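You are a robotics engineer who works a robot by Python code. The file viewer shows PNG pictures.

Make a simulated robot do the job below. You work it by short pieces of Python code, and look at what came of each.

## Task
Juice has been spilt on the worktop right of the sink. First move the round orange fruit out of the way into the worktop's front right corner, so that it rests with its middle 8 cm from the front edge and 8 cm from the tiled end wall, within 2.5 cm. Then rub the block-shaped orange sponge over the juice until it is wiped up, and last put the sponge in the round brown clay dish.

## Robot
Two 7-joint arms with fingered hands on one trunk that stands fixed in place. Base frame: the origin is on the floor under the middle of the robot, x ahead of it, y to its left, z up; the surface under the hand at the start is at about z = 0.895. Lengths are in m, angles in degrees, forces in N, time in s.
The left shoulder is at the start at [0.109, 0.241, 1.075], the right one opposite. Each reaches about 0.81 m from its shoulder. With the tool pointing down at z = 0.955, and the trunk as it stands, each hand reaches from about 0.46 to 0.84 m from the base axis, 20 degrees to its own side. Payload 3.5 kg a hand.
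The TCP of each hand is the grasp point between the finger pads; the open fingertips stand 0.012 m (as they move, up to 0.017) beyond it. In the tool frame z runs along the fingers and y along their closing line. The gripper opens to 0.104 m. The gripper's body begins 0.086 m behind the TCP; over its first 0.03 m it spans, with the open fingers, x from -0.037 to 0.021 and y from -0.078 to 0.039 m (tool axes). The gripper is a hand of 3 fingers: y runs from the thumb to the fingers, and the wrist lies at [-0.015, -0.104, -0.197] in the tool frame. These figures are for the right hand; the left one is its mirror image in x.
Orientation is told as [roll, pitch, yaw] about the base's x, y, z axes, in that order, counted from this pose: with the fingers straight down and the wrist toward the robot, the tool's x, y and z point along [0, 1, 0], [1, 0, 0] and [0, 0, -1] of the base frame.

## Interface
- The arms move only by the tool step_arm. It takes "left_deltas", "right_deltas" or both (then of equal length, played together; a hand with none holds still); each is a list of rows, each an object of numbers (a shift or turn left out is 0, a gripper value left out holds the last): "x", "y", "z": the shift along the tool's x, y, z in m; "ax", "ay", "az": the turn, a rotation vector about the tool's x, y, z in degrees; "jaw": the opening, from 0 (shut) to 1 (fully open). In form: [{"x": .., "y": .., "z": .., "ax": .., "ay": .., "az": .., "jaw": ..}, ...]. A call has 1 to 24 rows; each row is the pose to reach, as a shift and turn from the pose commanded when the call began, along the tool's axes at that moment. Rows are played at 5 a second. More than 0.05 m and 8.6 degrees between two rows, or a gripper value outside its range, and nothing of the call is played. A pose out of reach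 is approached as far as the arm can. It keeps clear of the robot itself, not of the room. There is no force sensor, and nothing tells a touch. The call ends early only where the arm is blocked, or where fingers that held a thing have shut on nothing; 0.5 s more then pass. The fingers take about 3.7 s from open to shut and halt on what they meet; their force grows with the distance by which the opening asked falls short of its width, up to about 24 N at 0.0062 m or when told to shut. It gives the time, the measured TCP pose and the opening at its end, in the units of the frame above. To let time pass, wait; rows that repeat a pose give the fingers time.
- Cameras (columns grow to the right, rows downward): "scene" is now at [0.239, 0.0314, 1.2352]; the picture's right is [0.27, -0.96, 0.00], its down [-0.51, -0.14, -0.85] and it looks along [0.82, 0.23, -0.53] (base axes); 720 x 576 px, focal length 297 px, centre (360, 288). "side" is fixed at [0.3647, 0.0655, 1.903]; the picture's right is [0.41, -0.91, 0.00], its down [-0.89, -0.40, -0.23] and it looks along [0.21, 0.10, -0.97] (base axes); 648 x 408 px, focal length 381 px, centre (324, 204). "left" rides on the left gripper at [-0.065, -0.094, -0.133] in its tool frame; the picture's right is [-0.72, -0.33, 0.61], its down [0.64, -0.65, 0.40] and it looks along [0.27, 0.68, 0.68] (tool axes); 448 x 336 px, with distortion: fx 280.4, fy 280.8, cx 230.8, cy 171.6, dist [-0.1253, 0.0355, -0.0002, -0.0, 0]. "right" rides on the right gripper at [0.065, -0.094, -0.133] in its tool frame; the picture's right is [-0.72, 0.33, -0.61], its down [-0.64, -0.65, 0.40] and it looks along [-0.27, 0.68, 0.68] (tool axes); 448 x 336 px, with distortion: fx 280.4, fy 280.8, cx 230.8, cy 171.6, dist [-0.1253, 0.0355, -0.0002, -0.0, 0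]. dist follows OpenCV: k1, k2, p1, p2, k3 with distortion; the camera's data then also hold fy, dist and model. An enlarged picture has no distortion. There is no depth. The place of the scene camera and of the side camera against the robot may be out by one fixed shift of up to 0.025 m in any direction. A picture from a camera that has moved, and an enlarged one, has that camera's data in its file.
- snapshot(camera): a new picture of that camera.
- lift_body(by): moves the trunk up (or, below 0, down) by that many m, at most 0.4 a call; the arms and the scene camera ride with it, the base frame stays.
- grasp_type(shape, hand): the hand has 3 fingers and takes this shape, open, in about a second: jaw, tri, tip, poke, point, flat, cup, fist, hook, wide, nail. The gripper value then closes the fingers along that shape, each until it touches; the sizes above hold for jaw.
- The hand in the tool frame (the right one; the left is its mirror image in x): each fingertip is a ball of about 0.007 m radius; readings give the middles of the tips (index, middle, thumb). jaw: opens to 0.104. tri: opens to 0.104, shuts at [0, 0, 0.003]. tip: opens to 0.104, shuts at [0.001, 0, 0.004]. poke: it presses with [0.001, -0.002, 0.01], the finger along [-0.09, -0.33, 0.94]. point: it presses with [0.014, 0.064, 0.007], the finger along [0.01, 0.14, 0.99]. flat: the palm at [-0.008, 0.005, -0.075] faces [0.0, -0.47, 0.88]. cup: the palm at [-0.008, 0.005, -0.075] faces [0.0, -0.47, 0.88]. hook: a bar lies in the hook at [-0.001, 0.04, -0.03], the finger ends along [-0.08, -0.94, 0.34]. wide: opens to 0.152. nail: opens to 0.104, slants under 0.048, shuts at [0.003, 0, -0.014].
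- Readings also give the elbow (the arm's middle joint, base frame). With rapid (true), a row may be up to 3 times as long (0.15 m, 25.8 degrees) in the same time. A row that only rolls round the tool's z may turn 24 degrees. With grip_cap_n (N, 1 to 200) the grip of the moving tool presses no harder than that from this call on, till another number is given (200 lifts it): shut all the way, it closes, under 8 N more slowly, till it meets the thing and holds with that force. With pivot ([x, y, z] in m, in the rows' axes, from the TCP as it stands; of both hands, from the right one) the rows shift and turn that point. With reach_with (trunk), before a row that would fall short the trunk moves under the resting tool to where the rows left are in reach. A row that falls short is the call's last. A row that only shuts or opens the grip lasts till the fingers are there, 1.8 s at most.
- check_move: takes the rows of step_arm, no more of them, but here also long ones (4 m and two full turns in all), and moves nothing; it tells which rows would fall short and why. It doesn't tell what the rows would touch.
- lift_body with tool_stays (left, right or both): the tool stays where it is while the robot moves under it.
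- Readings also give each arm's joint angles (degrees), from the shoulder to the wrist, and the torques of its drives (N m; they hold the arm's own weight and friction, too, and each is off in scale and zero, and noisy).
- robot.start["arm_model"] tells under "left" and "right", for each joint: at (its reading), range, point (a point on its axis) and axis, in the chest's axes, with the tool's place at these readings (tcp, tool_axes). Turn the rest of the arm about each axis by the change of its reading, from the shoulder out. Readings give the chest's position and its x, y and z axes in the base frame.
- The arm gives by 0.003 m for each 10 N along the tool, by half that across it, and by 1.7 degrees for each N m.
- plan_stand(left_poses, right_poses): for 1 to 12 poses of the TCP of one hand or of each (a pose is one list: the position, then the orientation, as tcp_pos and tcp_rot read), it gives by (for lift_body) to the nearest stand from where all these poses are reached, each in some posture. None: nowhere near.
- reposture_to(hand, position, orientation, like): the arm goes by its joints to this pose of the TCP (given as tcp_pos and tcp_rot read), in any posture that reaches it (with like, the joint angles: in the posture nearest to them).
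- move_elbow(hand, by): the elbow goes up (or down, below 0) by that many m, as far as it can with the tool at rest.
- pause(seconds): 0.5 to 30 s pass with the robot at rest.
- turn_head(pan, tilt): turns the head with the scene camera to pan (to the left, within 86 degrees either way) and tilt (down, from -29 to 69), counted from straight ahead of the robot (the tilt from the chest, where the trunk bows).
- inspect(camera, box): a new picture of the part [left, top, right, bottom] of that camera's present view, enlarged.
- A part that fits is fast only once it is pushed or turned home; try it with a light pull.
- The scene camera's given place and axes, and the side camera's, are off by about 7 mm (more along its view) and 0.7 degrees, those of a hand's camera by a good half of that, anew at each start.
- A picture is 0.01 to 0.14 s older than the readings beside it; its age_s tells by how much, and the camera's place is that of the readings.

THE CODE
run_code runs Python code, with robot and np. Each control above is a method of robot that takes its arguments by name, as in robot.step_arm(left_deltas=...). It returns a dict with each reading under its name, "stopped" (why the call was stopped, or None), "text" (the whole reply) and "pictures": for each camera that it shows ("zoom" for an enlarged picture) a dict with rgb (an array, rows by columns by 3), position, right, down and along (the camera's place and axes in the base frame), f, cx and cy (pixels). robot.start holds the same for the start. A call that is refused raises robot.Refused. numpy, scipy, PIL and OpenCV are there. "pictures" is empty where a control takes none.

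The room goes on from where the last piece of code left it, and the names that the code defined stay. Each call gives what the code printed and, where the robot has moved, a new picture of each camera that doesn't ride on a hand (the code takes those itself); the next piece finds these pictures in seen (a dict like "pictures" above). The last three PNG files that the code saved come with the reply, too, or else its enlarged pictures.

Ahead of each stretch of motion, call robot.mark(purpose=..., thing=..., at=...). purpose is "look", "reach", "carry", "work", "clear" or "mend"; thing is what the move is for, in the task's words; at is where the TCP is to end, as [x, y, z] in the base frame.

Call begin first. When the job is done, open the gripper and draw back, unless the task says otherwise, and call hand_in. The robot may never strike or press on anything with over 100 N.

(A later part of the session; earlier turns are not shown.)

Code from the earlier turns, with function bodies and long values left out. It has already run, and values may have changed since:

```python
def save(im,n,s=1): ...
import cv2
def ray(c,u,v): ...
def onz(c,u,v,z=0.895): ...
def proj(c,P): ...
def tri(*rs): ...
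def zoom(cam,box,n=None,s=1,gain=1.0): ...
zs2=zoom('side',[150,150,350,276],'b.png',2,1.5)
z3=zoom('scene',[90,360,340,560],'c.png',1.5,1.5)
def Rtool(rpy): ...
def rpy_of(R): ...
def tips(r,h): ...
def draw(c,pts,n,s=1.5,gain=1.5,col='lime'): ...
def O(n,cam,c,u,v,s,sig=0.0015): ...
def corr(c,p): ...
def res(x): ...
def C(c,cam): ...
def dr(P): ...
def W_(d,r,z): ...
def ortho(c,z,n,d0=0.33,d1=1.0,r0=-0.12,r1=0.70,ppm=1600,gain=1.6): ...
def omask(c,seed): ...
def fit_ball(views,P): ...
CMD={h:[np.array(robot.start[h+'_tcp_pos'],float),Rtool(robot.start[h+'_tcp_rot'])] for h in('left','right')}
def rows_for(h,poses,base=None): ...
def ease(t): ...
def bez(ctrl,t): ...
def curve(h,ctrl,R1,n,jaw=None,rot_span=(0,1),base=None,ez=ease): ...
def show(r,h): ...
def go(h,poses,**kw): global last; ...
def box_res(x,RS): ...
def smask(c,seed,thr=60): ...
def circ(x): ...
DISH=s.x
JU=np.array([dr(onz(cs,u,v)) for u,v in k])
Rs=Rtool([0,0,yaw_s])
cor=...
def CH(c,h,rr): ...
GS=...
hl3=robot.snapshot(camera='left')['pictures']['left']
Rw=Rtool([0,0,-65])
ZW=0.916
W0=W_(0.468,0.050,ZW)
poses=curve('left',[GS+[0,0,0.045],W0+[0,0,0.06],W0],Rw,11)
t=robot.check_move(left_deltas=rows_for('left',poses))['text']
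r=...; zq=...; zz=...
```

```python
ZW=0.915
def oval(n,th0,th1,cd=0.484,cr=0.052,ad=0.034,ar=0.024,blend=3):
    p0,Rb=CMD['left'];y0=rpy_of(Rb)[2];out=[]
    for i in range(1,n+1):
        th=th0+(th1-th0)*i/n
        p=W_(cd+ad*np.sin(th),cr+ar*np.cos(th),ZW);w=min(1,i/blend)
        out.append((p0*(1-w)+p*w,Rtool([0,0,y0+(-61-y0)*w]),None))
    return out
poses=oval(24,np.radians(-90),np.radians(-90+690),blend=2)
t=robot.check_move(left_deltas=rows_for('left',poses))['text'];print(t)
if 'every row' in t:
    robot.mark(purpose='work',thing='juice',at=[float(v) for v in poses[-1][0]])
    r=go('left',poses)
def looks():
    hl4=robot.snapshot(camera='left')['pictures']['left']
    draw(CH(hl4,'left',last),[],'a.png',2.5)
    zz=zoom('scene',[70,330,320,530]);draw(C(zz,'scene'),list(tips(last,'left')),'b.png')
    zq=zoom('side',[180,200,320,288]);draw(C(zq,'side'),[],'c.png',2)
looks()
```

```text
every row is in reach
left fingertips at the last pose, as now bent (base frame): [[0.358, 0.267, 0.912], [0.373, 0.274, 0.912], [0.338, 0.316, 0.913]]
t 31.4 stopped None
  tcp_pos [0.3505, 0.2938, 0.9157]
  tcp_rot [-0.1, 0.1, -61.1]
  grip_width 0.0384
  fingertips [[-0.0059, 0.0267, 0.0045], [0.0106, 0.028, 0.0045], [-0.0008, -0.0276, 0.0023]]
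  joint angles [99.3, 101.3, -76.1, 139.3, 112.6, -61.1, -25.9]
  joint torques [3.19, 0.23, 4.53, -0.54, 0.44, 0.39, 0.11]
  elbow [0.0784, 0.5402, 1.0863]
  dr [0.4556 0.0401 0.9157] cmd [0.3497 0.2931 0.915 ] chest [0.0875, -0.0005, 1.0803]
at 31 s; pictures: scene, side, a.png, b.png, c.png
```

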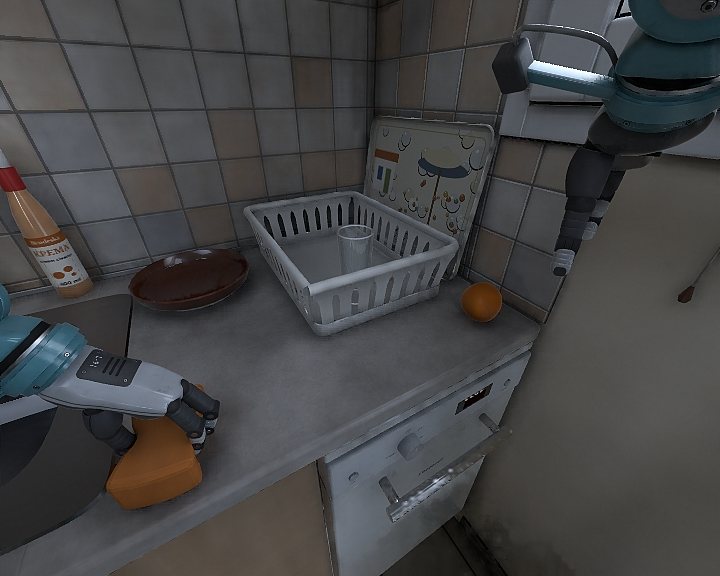

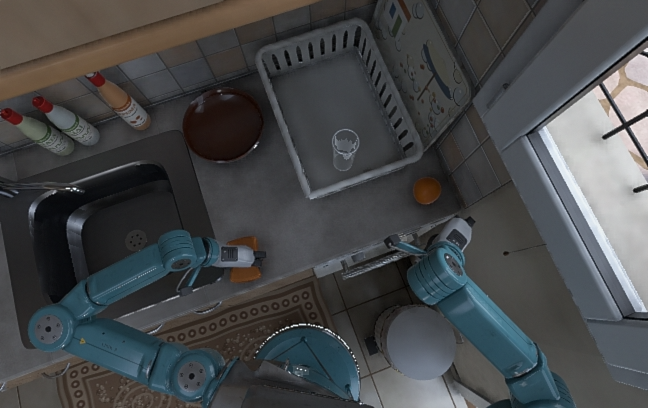

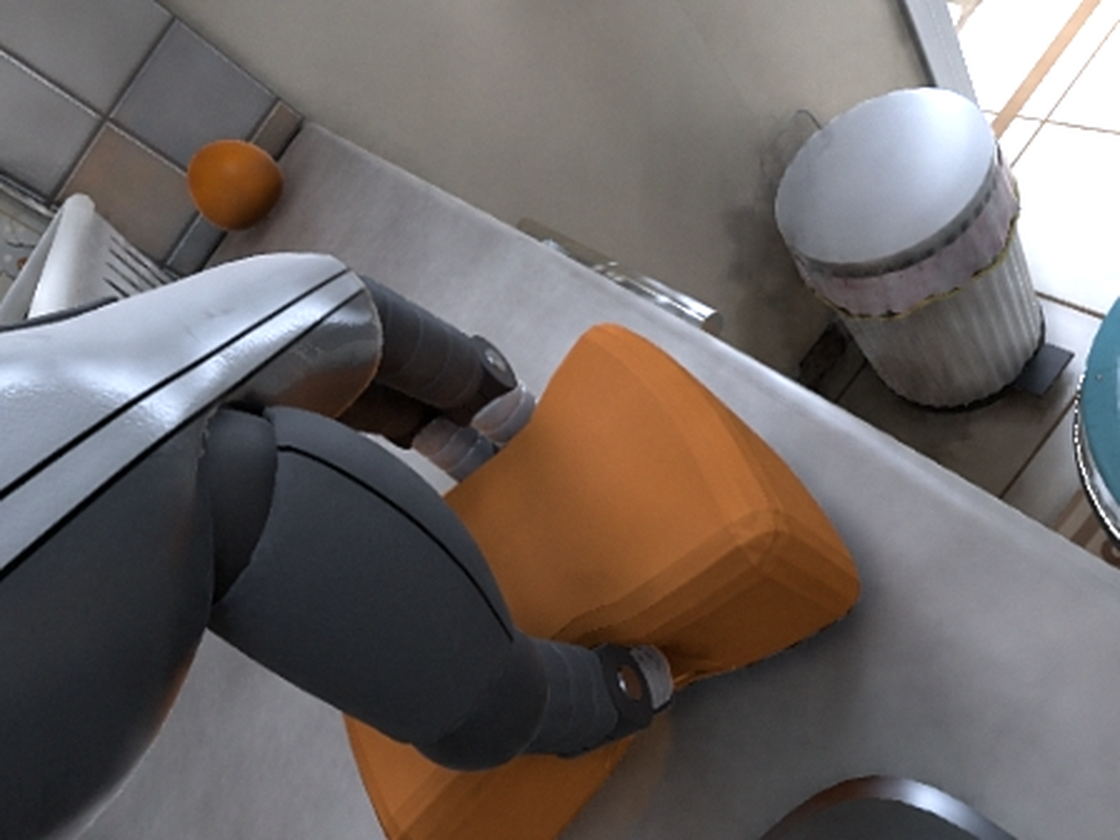

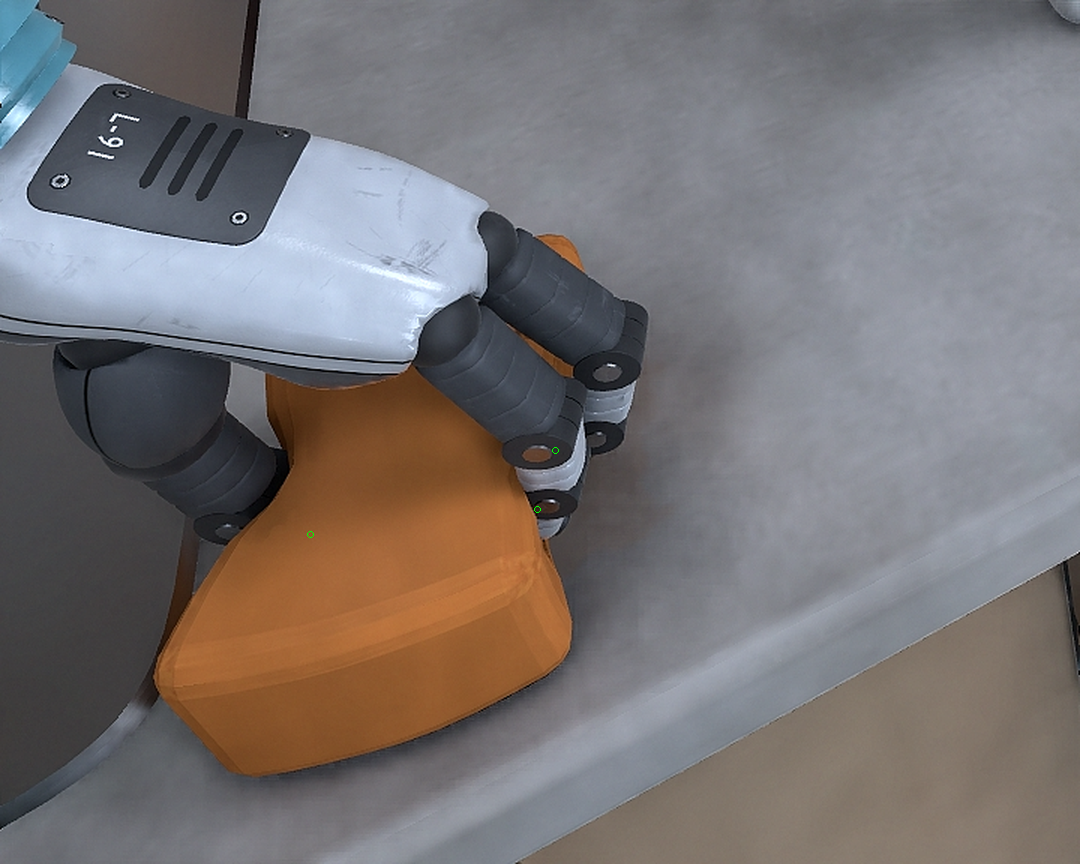

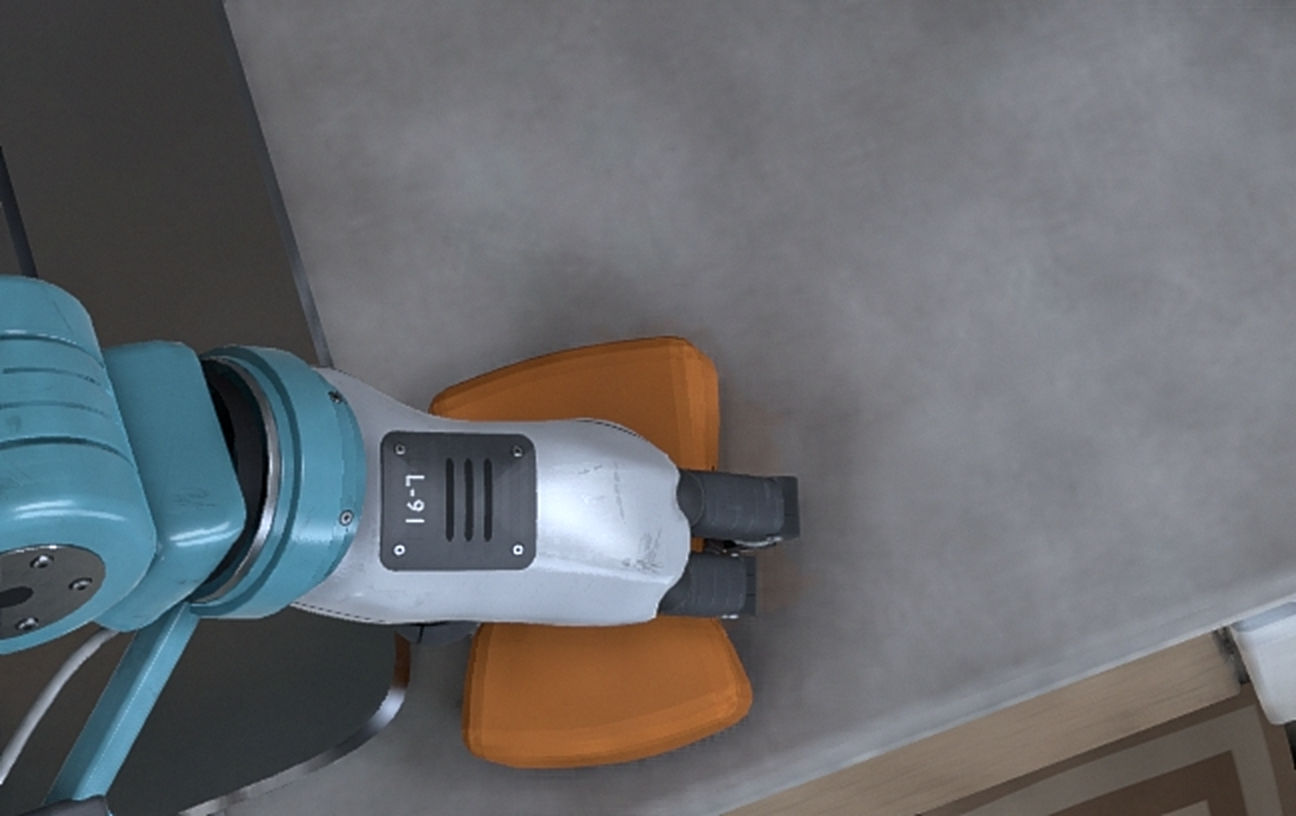

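```python
ZW=0.9145
p1=oval(24,np.radians(240),np.radians(240+735),cd=0.482,cr=0.054,ad=0.033,ar=0.031,blend=1)
END=W_(0.60,0.075,ZW)
p2=curve('left',[W_(0.45,0.10,ZW),W_(0.52,0.07,ZW),END],Rtool([0,0,-55]),10,base=p1[-1][:2])
t=robot.check_move(left_deltas=rows_for('left',p1))['text'];print(t)
if 'every row' in t:
    robot.mark(purpose='work',thing='juice',at=[float(v) for v in END])
    r=go('left',p1)
    if not r['stopped']: r=go('left',p2)
looks()
```

```text
every row is in reach
left fingertips at the last pose, as now bent (base frame): [[0.359, 0.259, 0.911], [0.374, 0.267, 0.911], [0.338, 0.309, 0.912]]
t 36.5 stopped None
  tcp_pos [0.3521, 0.284, 0.9162]
  tcp_rot [-0.1, 0.1, -61.1]
  grip_width 0.0384
  fingertips [[-0.0059, 0.0267, 0.0045], [0.0106, 0.028, 0.0045], [-0.0008, -0.0276, 0.0023]]
  joint angles [97.6, 100.0, -74.3, 140.2, 111.5, -60.4, -23.5]
  joint torques [2.83, 1.65, 4.8, -0.72, 0.38, 0.59, 0.05]
  elbow [0.0867, 0.5423, 1.0851]
  dr [0.4498 0.0482 0.9162] cmd [0.3508 0.2858 0.9145] chest [0.0899, 0.0008, 1.0813]
t 38.9 stopped None
  tcp_pos [0.4757, 0.371, 0.9164]
  tcp_rot [-0.3, -0.1, -55.2]
  grip_width 0.0384
  fingertips [[-0.0059, 0.0267, 0.0045], [0.0106, 0.028, 0.0045], [-0.0008, -0.0276, 0.0023]]
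  joint angles [94.1, 85.3, -71.9, 106.5, 113.1, -67.3, -36.9]
  joint torques [7.44, 1.67, 6.12, -0.42, 0.26, 0.31, 0.06]
  elbow [0.1613, 0.5406, 1.074]
  dr [0.5987 0.074  0.9164] cmd [0.4773 0.3712 0.9145] chest [0.0897, 0.0008, 1.0813]
at 39 s; pictures: scene, side, a.png, b.png, c.png
```

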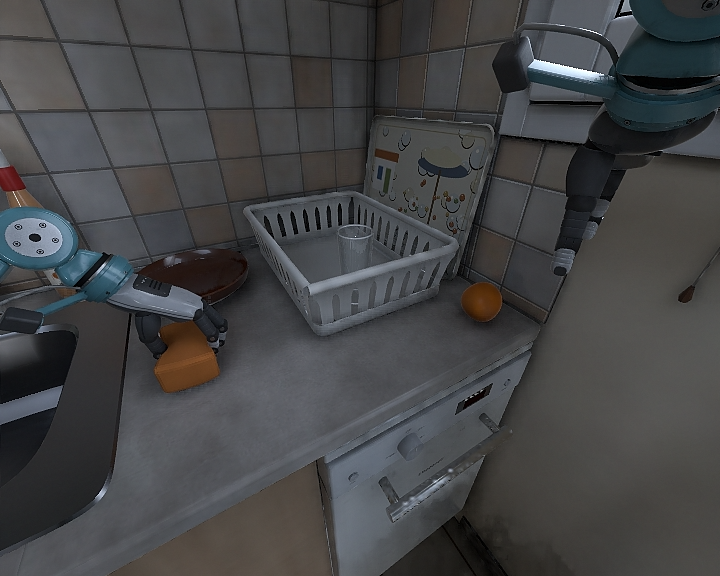

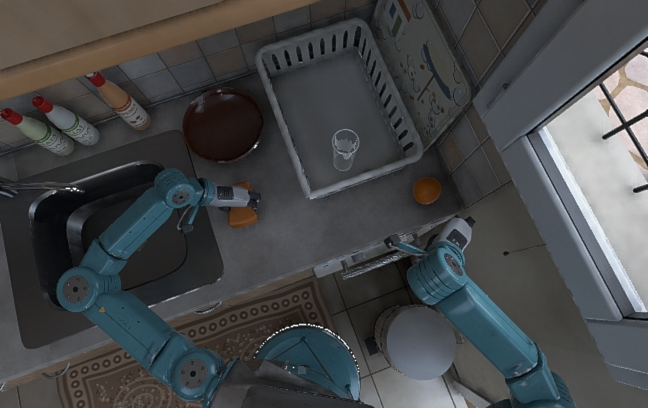

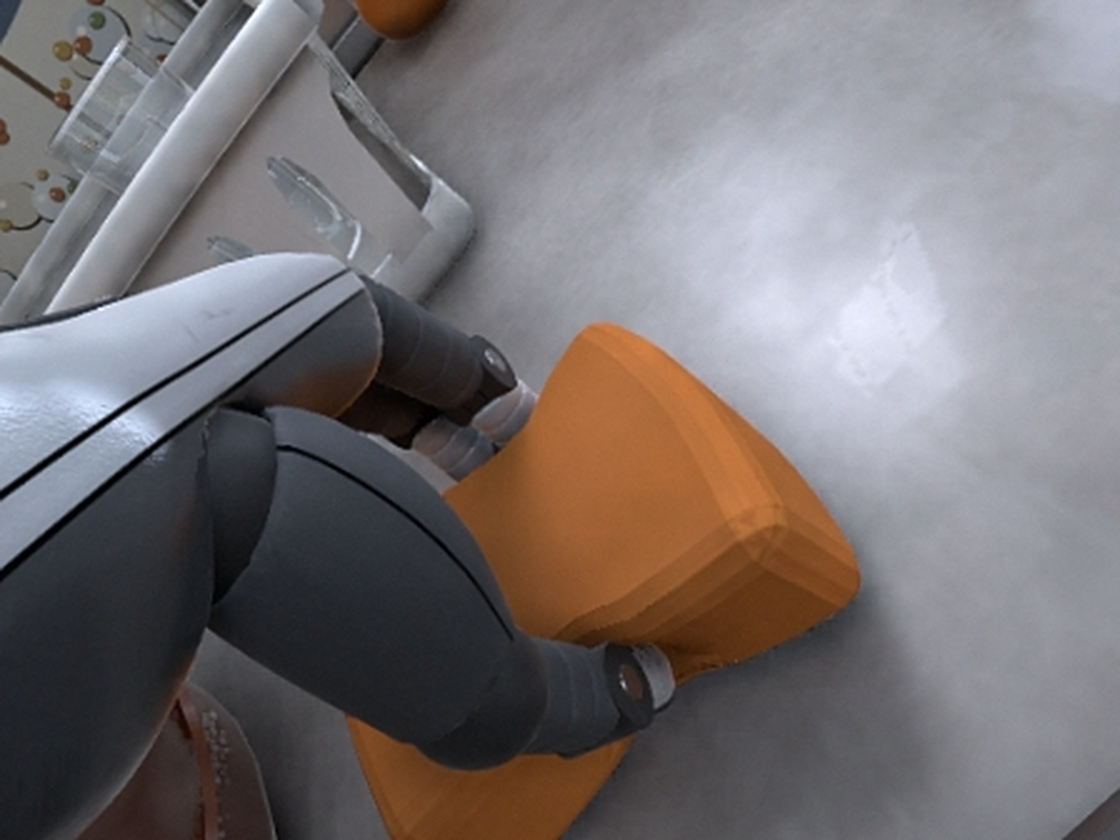

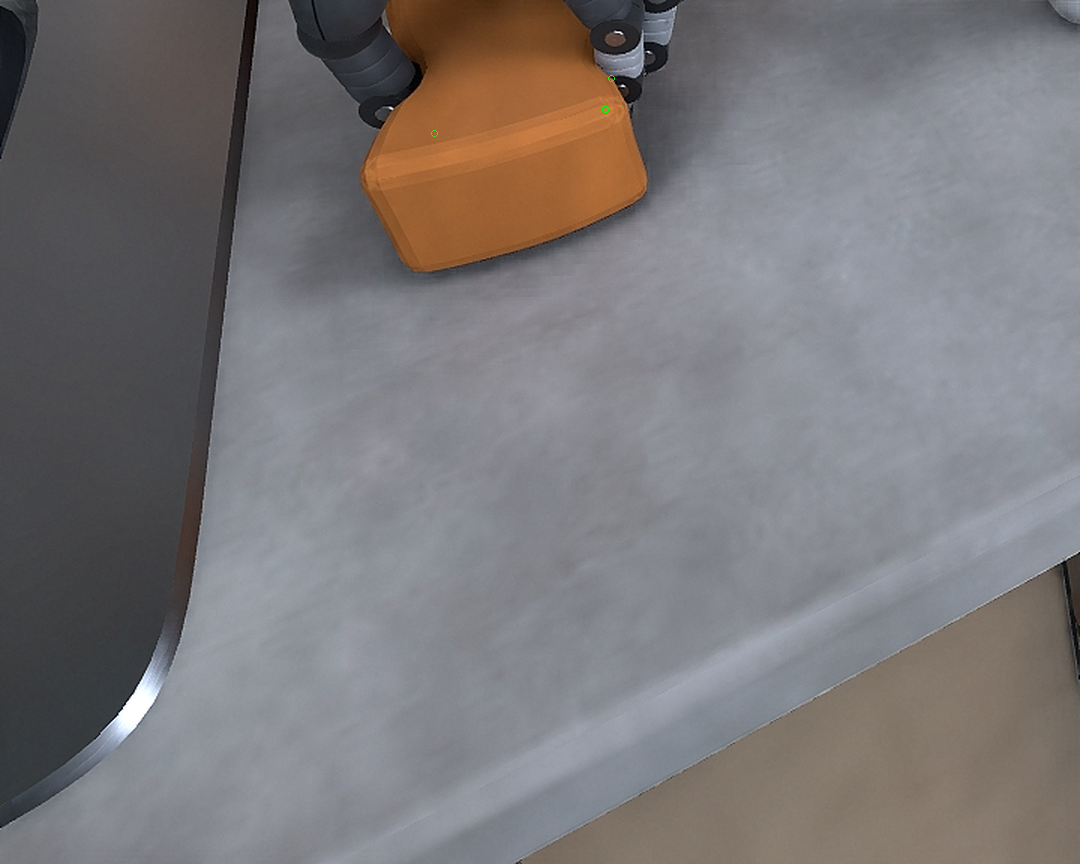

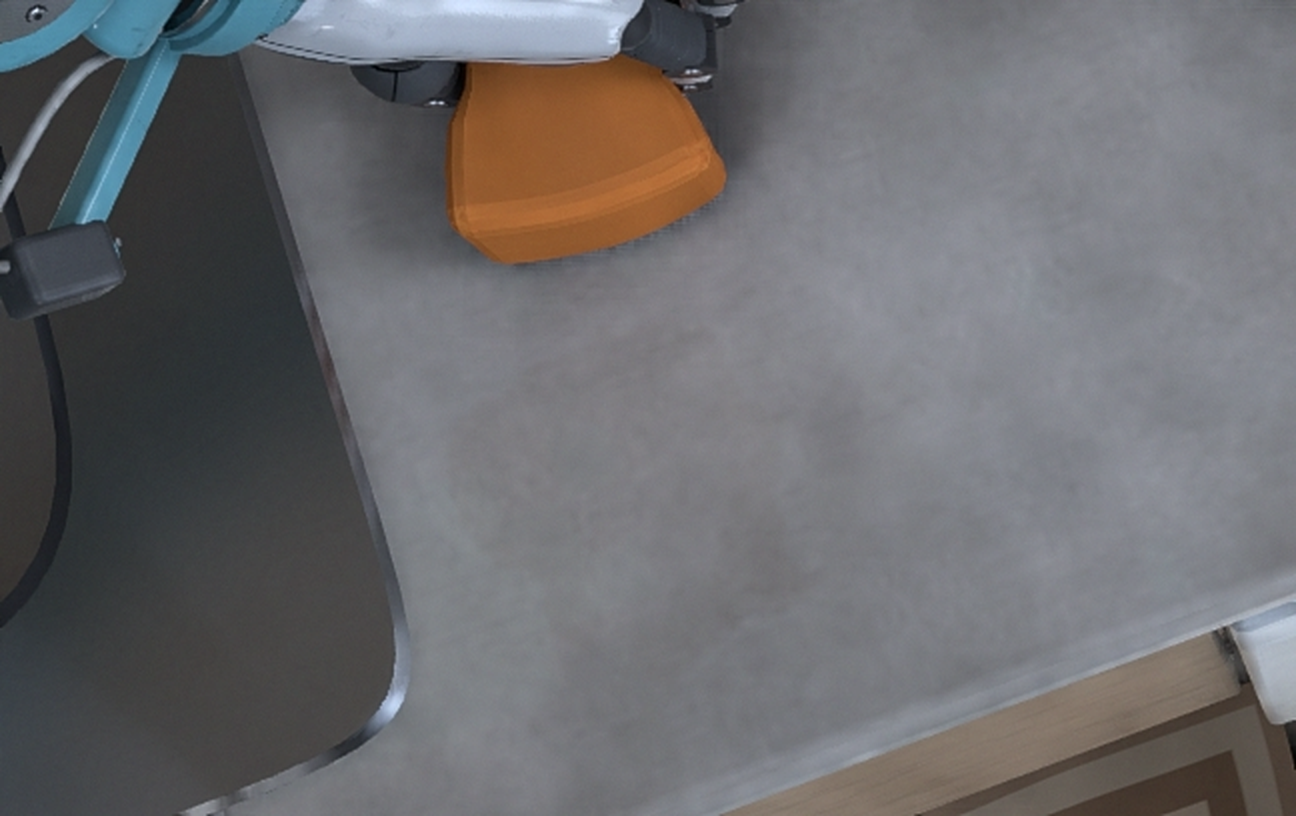

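```python
def chroma(c,cam,n=None,sig=3):
    im=cv2.GaussianBlur(c['rgb'].astype(np.float32),(0,0),sig);q=(im[...,0]-im[...,2])/(im.mean(2)+1)
    med=np.median(q);v=np.clip((q-med)/0.12*127+128,0,255).astype(np.uint8)
    o=cv2.applyColorMap(v,cv2.COLORMAP_JET)[...,::-1].copy();cc=C(c,cam)
    k=np.array([proj(cc,W_(*p)) for p in JU]).astype(np.int32)
    m=np.zeros(q.shape,np.uint8);cv2.fillPoly(m,[k],1);ring=cv2.dilate(m,np.ones((61,61)))-cv2.dilate(m,np.ones((15,15)))
    print(cam,'inside',q[m>0].mean(),q[m>0].max(),'ring',np.median(q[ring>0]))
    cv2.polylines(o,[k],True,(0,0,0),1)
    if n: save(o,n,1.5)
    return q
za=zoom('scene',[90,360,340,560]);zb=zoom('side',[150,150,350,276])
q0=chroma(z3,'scene');q0s=chroma(zs2,'side','c.png');qa=chroma(za,'scene','a.png');qb=chroma(zb,'side','b.png')
```

```text
scene inside 0.60993314 0.72878253 ring -0.063336425
side inside 0.6223662 0.75983787 ring -0.052108925
scene inside -0.055440255 -0.021510614 ring -0.06551507
side inside -0.033351883 -0.0056740176 ring -0.049138486
at 39 s; pictures: c.png, a.png, b.png
```

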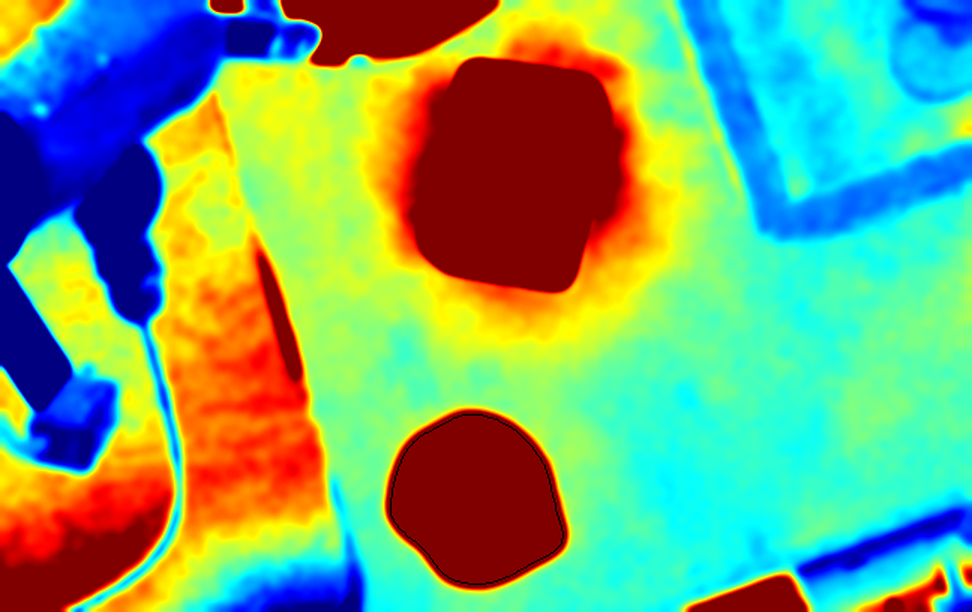

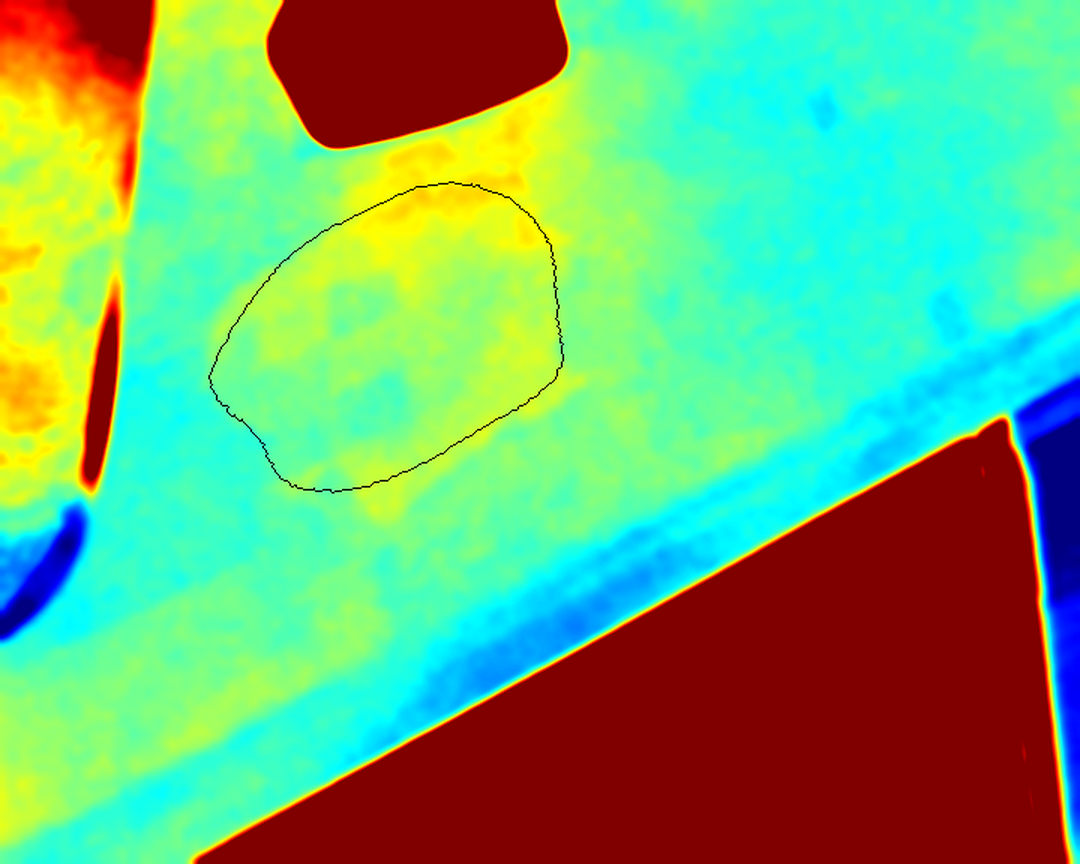

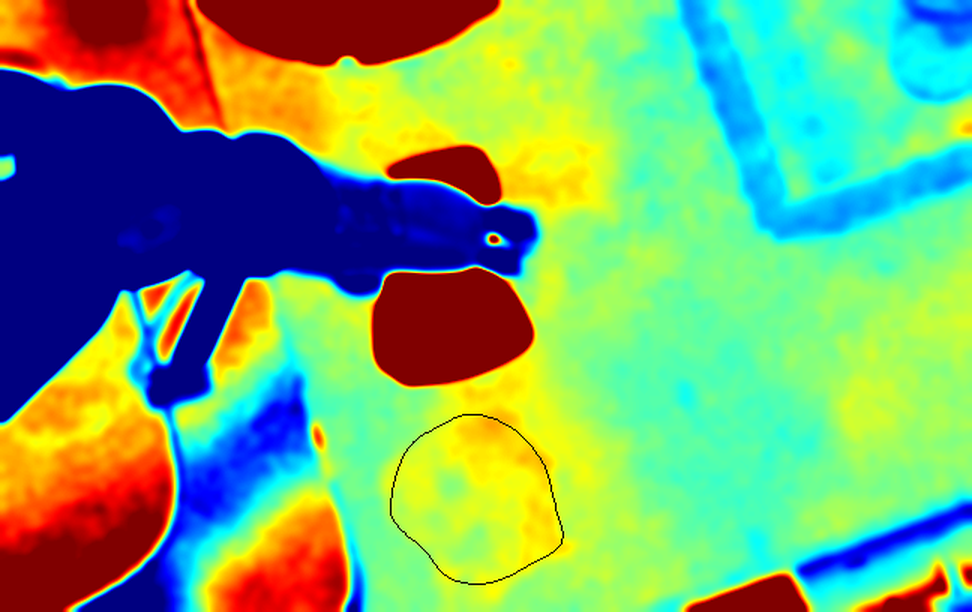

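```python
from scipy.interpolate import CubicSpline
ZW=0.9135
wp=[(0.60,0.075),(0.55,0.052),(0.50,0.033),(0.46,0.036),(0.45,0.056),(0.465,0.077),(0.505,0.077),(0.527,0.055),(0.505,0.033),(0.465,0.036),(0.452,0.056),(0.467,0.076),(0.52,0.070),(0.59,0.062)]
wp=np.array(wp);s=np.r_[0,np.cumsum(np.linalg.norm(np.diff(wp,axis=0),axis=1))];sp=CubicSpline(s,wp);print(s[-1])
poses=[]
for i in range(1,25):
    d_,r_=sp(s[-1]*i/24);yw=np.interp(d_,[0.45,0.6],[-61,-55])
    poses.append((W_(d_,r_,ZW),Rtool([0,0,yw]),None))
t=robot.check_move(left_deltas=rows_for('left',poses))['text'];print(t)
if 'every row' in t:
    robot.mark(purpose='work',thing='juice',at=[float(v) for v in poses[-1][0]])
    r=go('left',poses)
za2=zoom('scene',[90,360,340,560],'c.png',1.5,1.5);zb2=zoom('side',[150,150,350,276])
qa2=chroma(za2,'scene','a.png');qb2=chroma(zb2,'side','b.png')
```

```text
0.5117903270169673
every row is in reach
left fingertips at the last pose, as now bent (base frame): [[0.472, 0.348, 0.91], [0.486, 0.356, 0.91], [0.446, 0.396, 0.911]]
t 44.1 stopped None
  tcp_pos [0.4607, 0.3718, 0.9159]
  tcp_rot [-0.1, 0.3, -55.6]
  grip_width 0.0384
  fingertips [[-0.0059, 0.0267, 0.0045], [0.0106, 0.028, 0.0045], [-0.0008, -0.0276, 0.0023]]
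  joint angles [89.5, 88.1, -67.3, 109.4, 113.5, -67.3, -37.0]
  joint torques [6.94, 3.42, 6.27, 0.24, 0.26, 0.53, 0.11]
  elbow [0.145, 0.5407, 1.0755]
  dr [0.5887 0.0629 0.9159] cmd [0.461  0.3734 0.9135] chest [0.0896, 0.0008, 1.0813]
scene inside -0.05563887 -0.008811447 ring -0.06335221
side inside -0.03667599 -0.006590054 ring -0.04678344
at 44 s; pictures: scene, side, c.png, a.png, b.png
```

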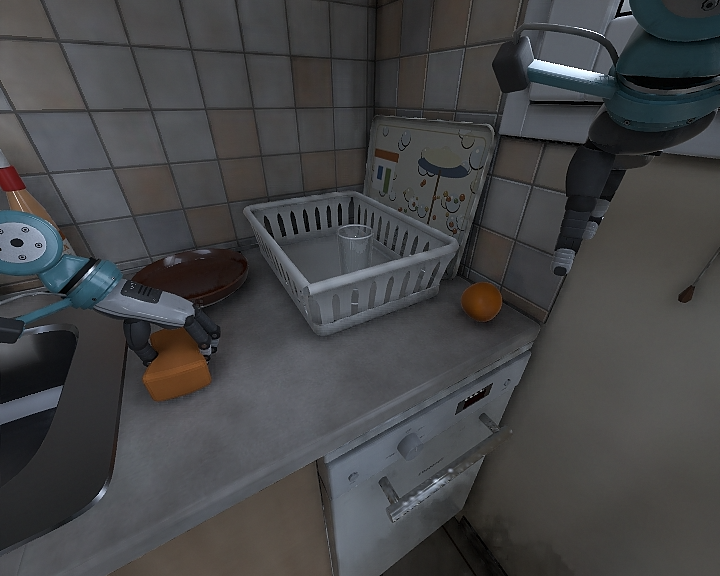

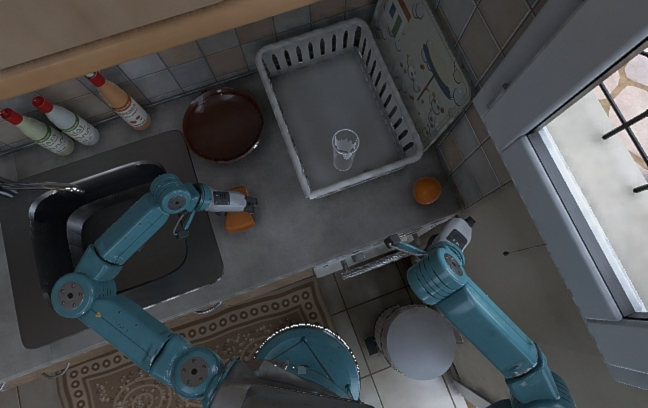

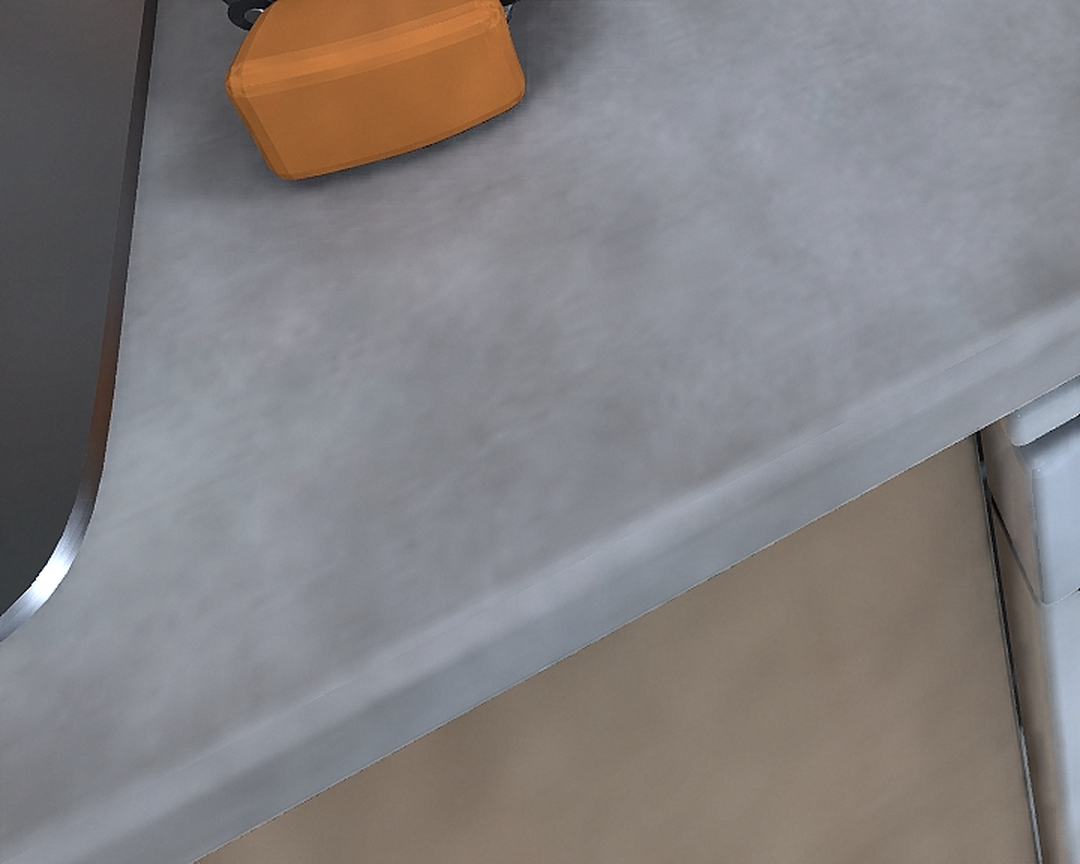

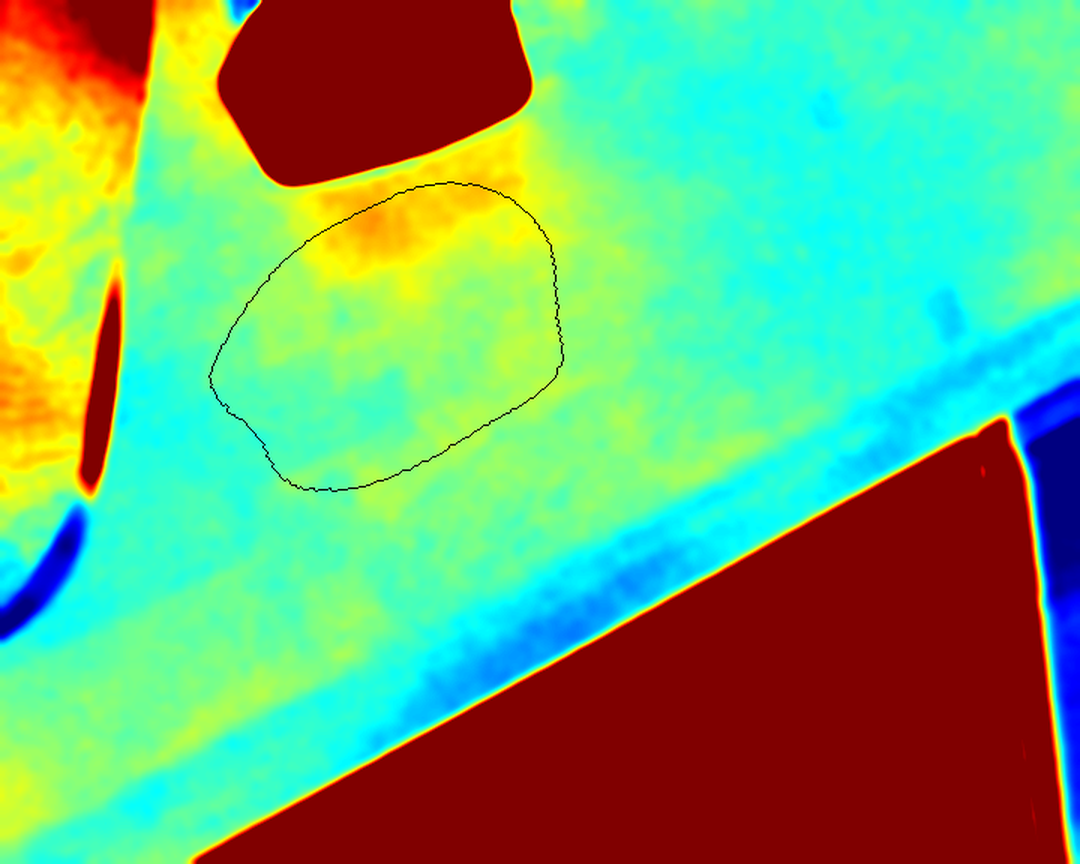

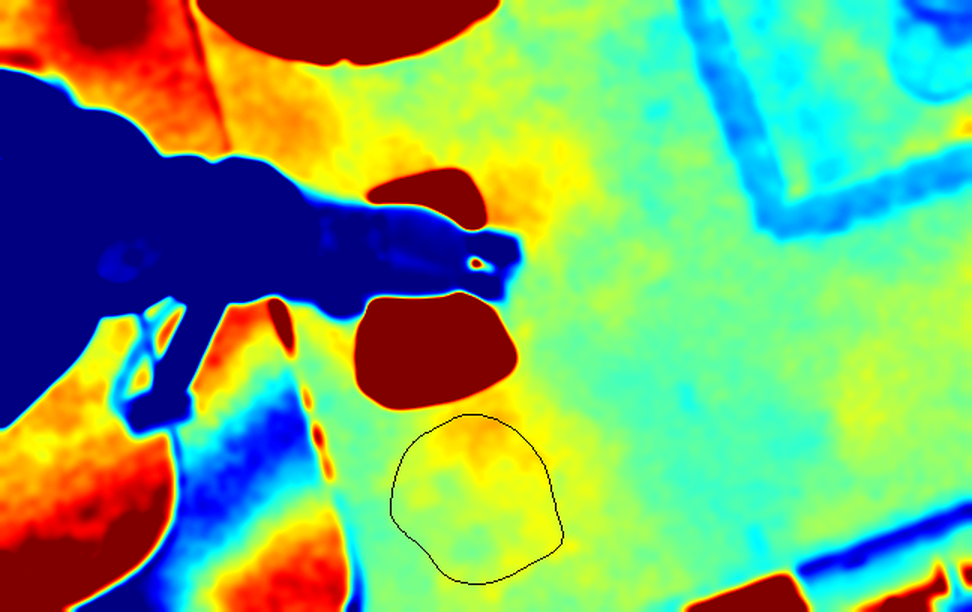

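```python
P0_=CMD['left'][0].copy();PD=np.r_[DISH[:2]-[0.002,0.002],0.932];Rd=Rtool([0,0,-10])
poses=curve('left',[P0_+[0,0,0.125],PD+[0,0,0.115],PD],Rd,16,rot_span=(0.1,0.75))
for p in poses: print(dr(p[0]),round(rpy_of(p[1])[2]))
t=robot.check_move(left_deltas=rows_for('left',poses))['text'];print(t)
if 'every row' in t:
    robot.mark(purpose='carry',thing='block-shaped orange sponge',at=[float(v) for v in PD])
    r=go('left',poses)
    hl5=robot.snapshot(camera='left')['pictures']['left'];draw(hl5,[],'a.png',2.5)
    zz=zoom('scene',[110,210,280,346],'b.png',1.5,1.8)
    zb3=zoom('side',[150,150,350,276]);chroma(zb3,'side','c.png')
```

```text
[0.5904 0.0621 0.9217] -55
[0.5926 0.0624 0.9349] -55
[0.5988 0.0634 0.9517] -52
[0.6108 0.0654 0.9696] -48
[0.6289 0.0684 0.9859] -43
[0.6521 0.0722 0.999 ] -37
[0.6787 0.0766 1.0079] -32
[0.7071 0.0813 1.0124] -26
[0.7358 0.086  1.0125] -20
[0.7635 0.0905 1.008 ] -15
[0.7885 0.0946 0.999 ] -12
[0.8089 0.098  0.9857] -10
[0.823  0.1003 0.9695] -10
[0.8305 0.1015 0.9533] -10
[0.8332 0.102  0.9402] -10
[0.8336 0.1021 0.932 ] -10
every row is in reach
left fingertips at the last pose, as now bent (base frame): [[0.688, 0.507, 0.928], [0.692, 0.523, 0.928], [0.636, 0.522, 0.929]]
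t 47.7 stopped None
  tcp_pos [0.6624, 0.5177, 0.9327]
  tcp_rot [-0.1, -0.2, -10.3]
  grip_width 0.0385
  fingertips [[-0.0059, 0.0267, 0.0045], [0.0106, 0.028, 0.0045], [-0.0008, -0.0276, 0.0023]]
  joint angles [101.8, 56.7, -69.8, 48.5, 89.9, -67.4, -21.3]
  joint torques [12.74, -0.25, 4.9, 1.16, 0.28, 0.63, 0.06]
  elbow [0.2959, 0.4756, 1.078]
  dr [0.8345 0.1023 0.9327] cmd [0.6616 0.5173 0.932 ] chest [0.0898, 0.0008, 1.0813]
side inside -0.0522576 -0.03976899 ring -0.055703446
at 48 s; pictures: scene, side, a.png, b.png, c.png
```

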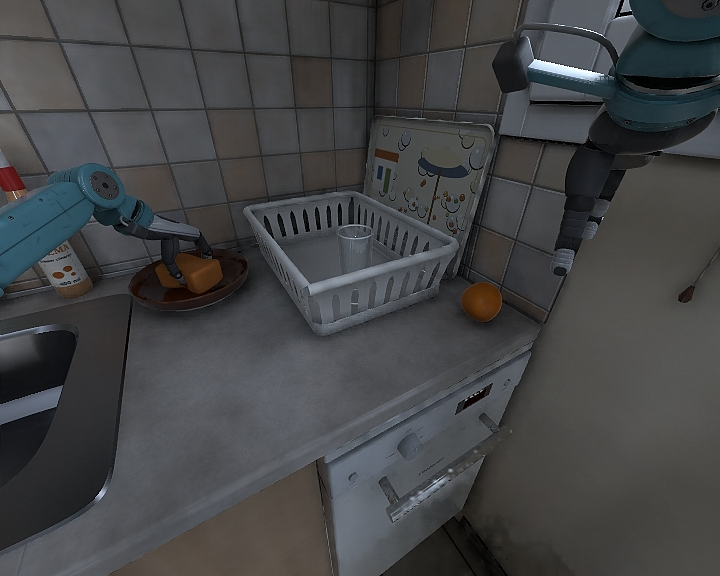

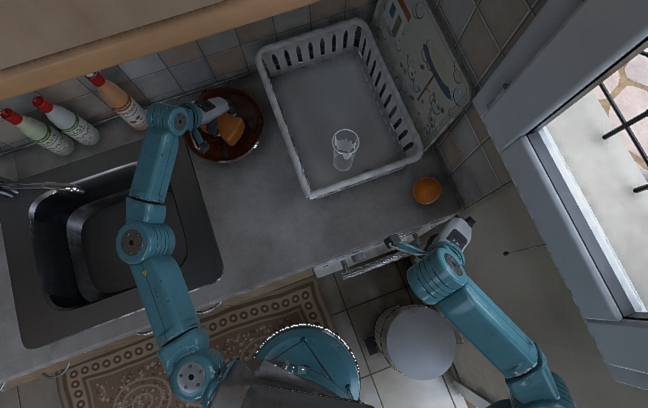

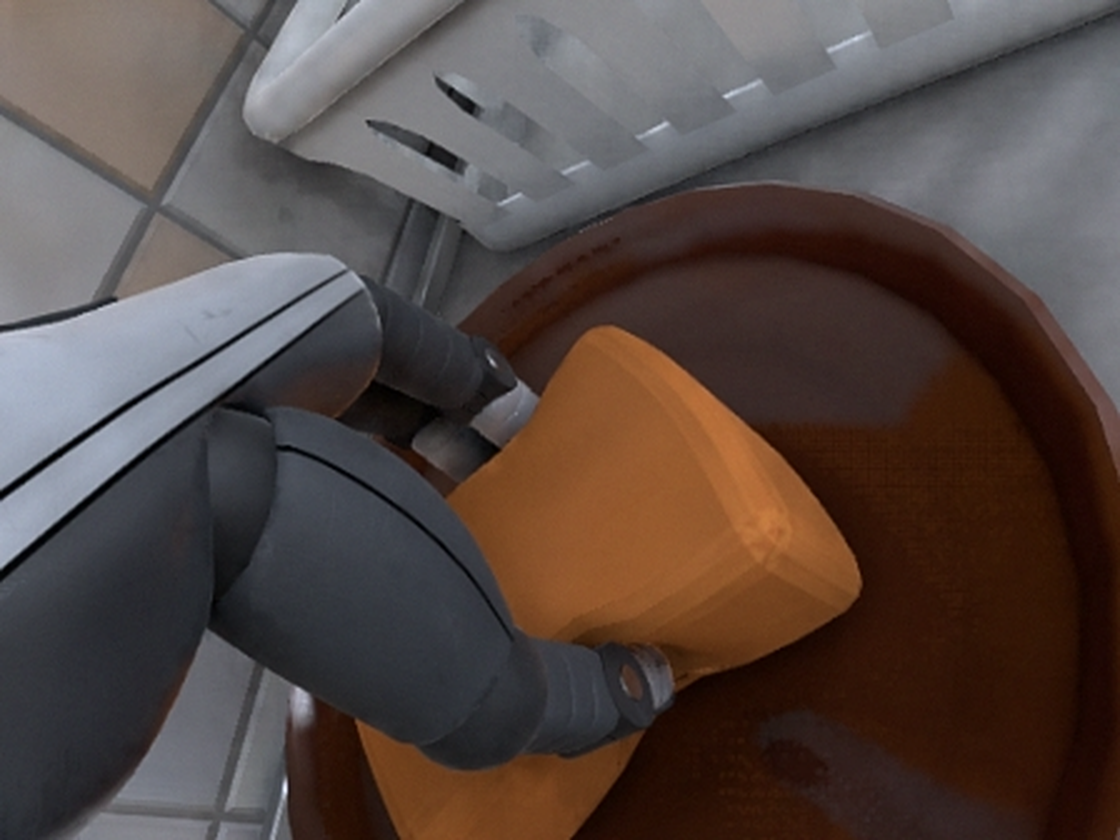

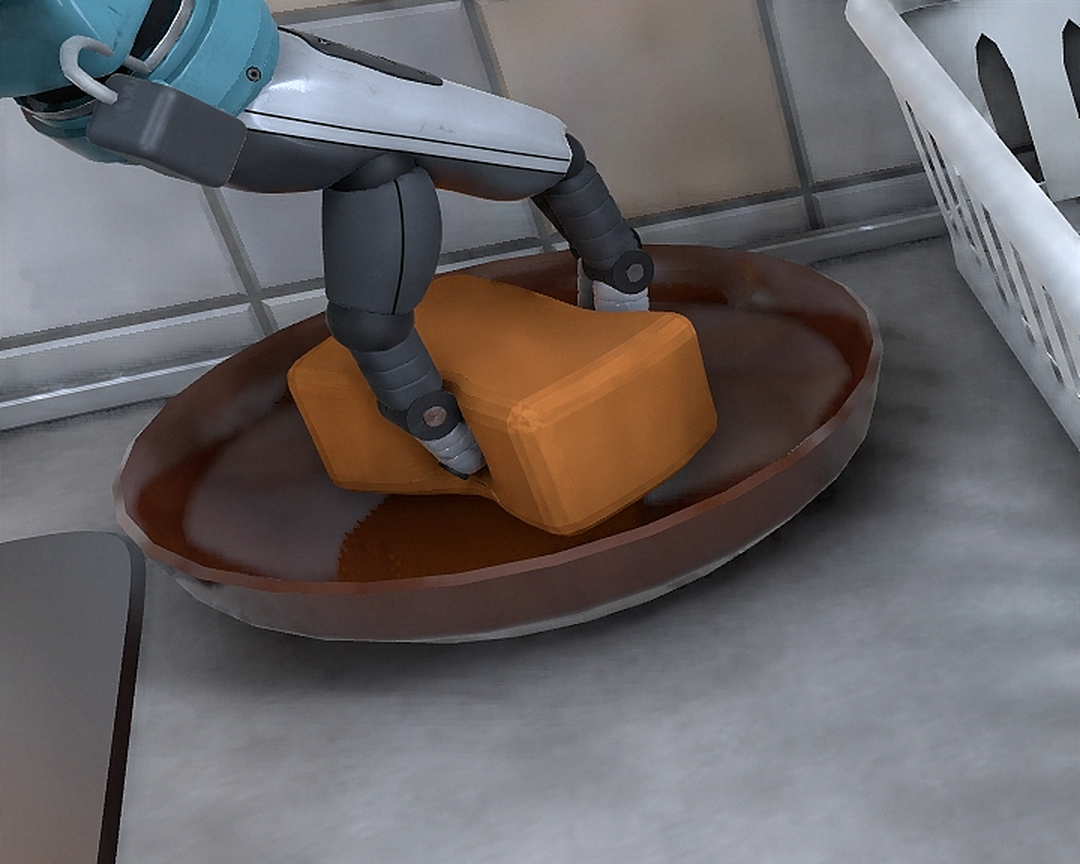

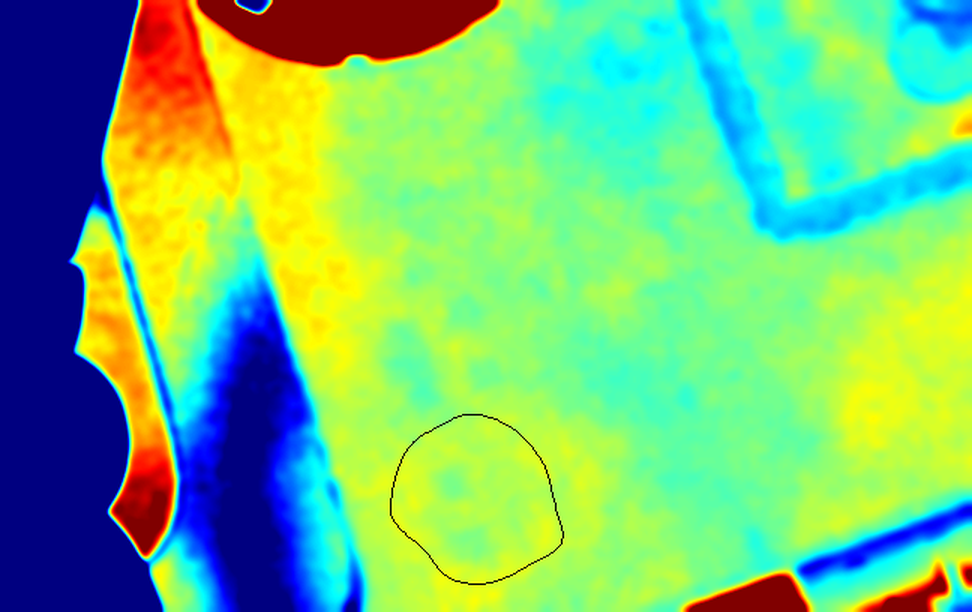

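```python
PD2=PD-[0,0,0.003];LP=np.array([0.55,0.44,1.09])
robot.mark(purpose='clear',thing='block-shaped orange sponge',at=[float(v) for v in LP])
r=go('left',[(PD2,Rd,None),(PD2,Rd,0.95)])
hl6=robot.snapshot(camera='left')['pictures']['left'];draw(hl6,[],'a.png',2.5)
if r['left_grip_width']>0.088:
    poses=curve('left',[PD2+[0,0,0.09],PD2+[0,0,0.14],LP],Rd,9,jaw=1.0)
    t=robot.check_move(left_deltas=rows_for('left',poses))['text'];print(t)
    if 'every row' in t: r=go('left',poses)
zz=zoom('scene',[110,210,280,346],'b.png',1.5,1.8)
```

```text
t 48.9 stopped None
  tcp_pos [0.6636, 0.5186, 0.9296]
  tcp_rot [-0.1, -0.2, -10.3]
  grip_width 0.095
  fingertips [[-0.0064, 0.0525, 0.0058], [0.0122, 0.0567, 0.0041], [-0.0004, -0.0569, 0.0018]]
  joint angles [101.3, 56.8, -69.7, 48.6, 89.9, -67.1, -21.3]
  joint torques [13.09, 0.58, 4.58, 1.32, 0.3, 0.52, 0.06]
  elbow [0.2972, 0.4765, 1.0778]
  dr [0.8359 0.1025 0.9296] cmd [0.6616 0.5173 0.929 ] chest [0.0897, 0.0008, 1.0813]
every row is in reach
left fingertips at the last pose, as now bent (base frame): [[0.601, 0.425, 1.086], [0.608, 0.441, 1.087], [0.494, 0.45, 1.089]]
t 52.7 stopped None
  tcp_pos [0.5494, 0.4403, 1.0934]
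  tcp_rot [-0.2, 0.1, -10.0]
  grip_width 0.1011
  fingertips [[-0.0056, 0.056, 0.0043], [0.0109, 0.0593, 0.004], [0.0, -0.0608, 0.0016]]
  joint angles [119.6, 69.8, -66.9, 85.4, 88.5, -90.8, 6.1]
  joint torques [9.61, -3.32, 5.3, -0.1, 0.1, 0.49, 0.01]
  elbow [0.2318, 0.5157, 1.1205]
  dr [0.6998 0.0771 1.0934] cmd [0.55 0.44 1.09] chest [0.0898, 0.0008, 1.0812]
at 53 s; pictures: scene, side, a.png, b.png
```

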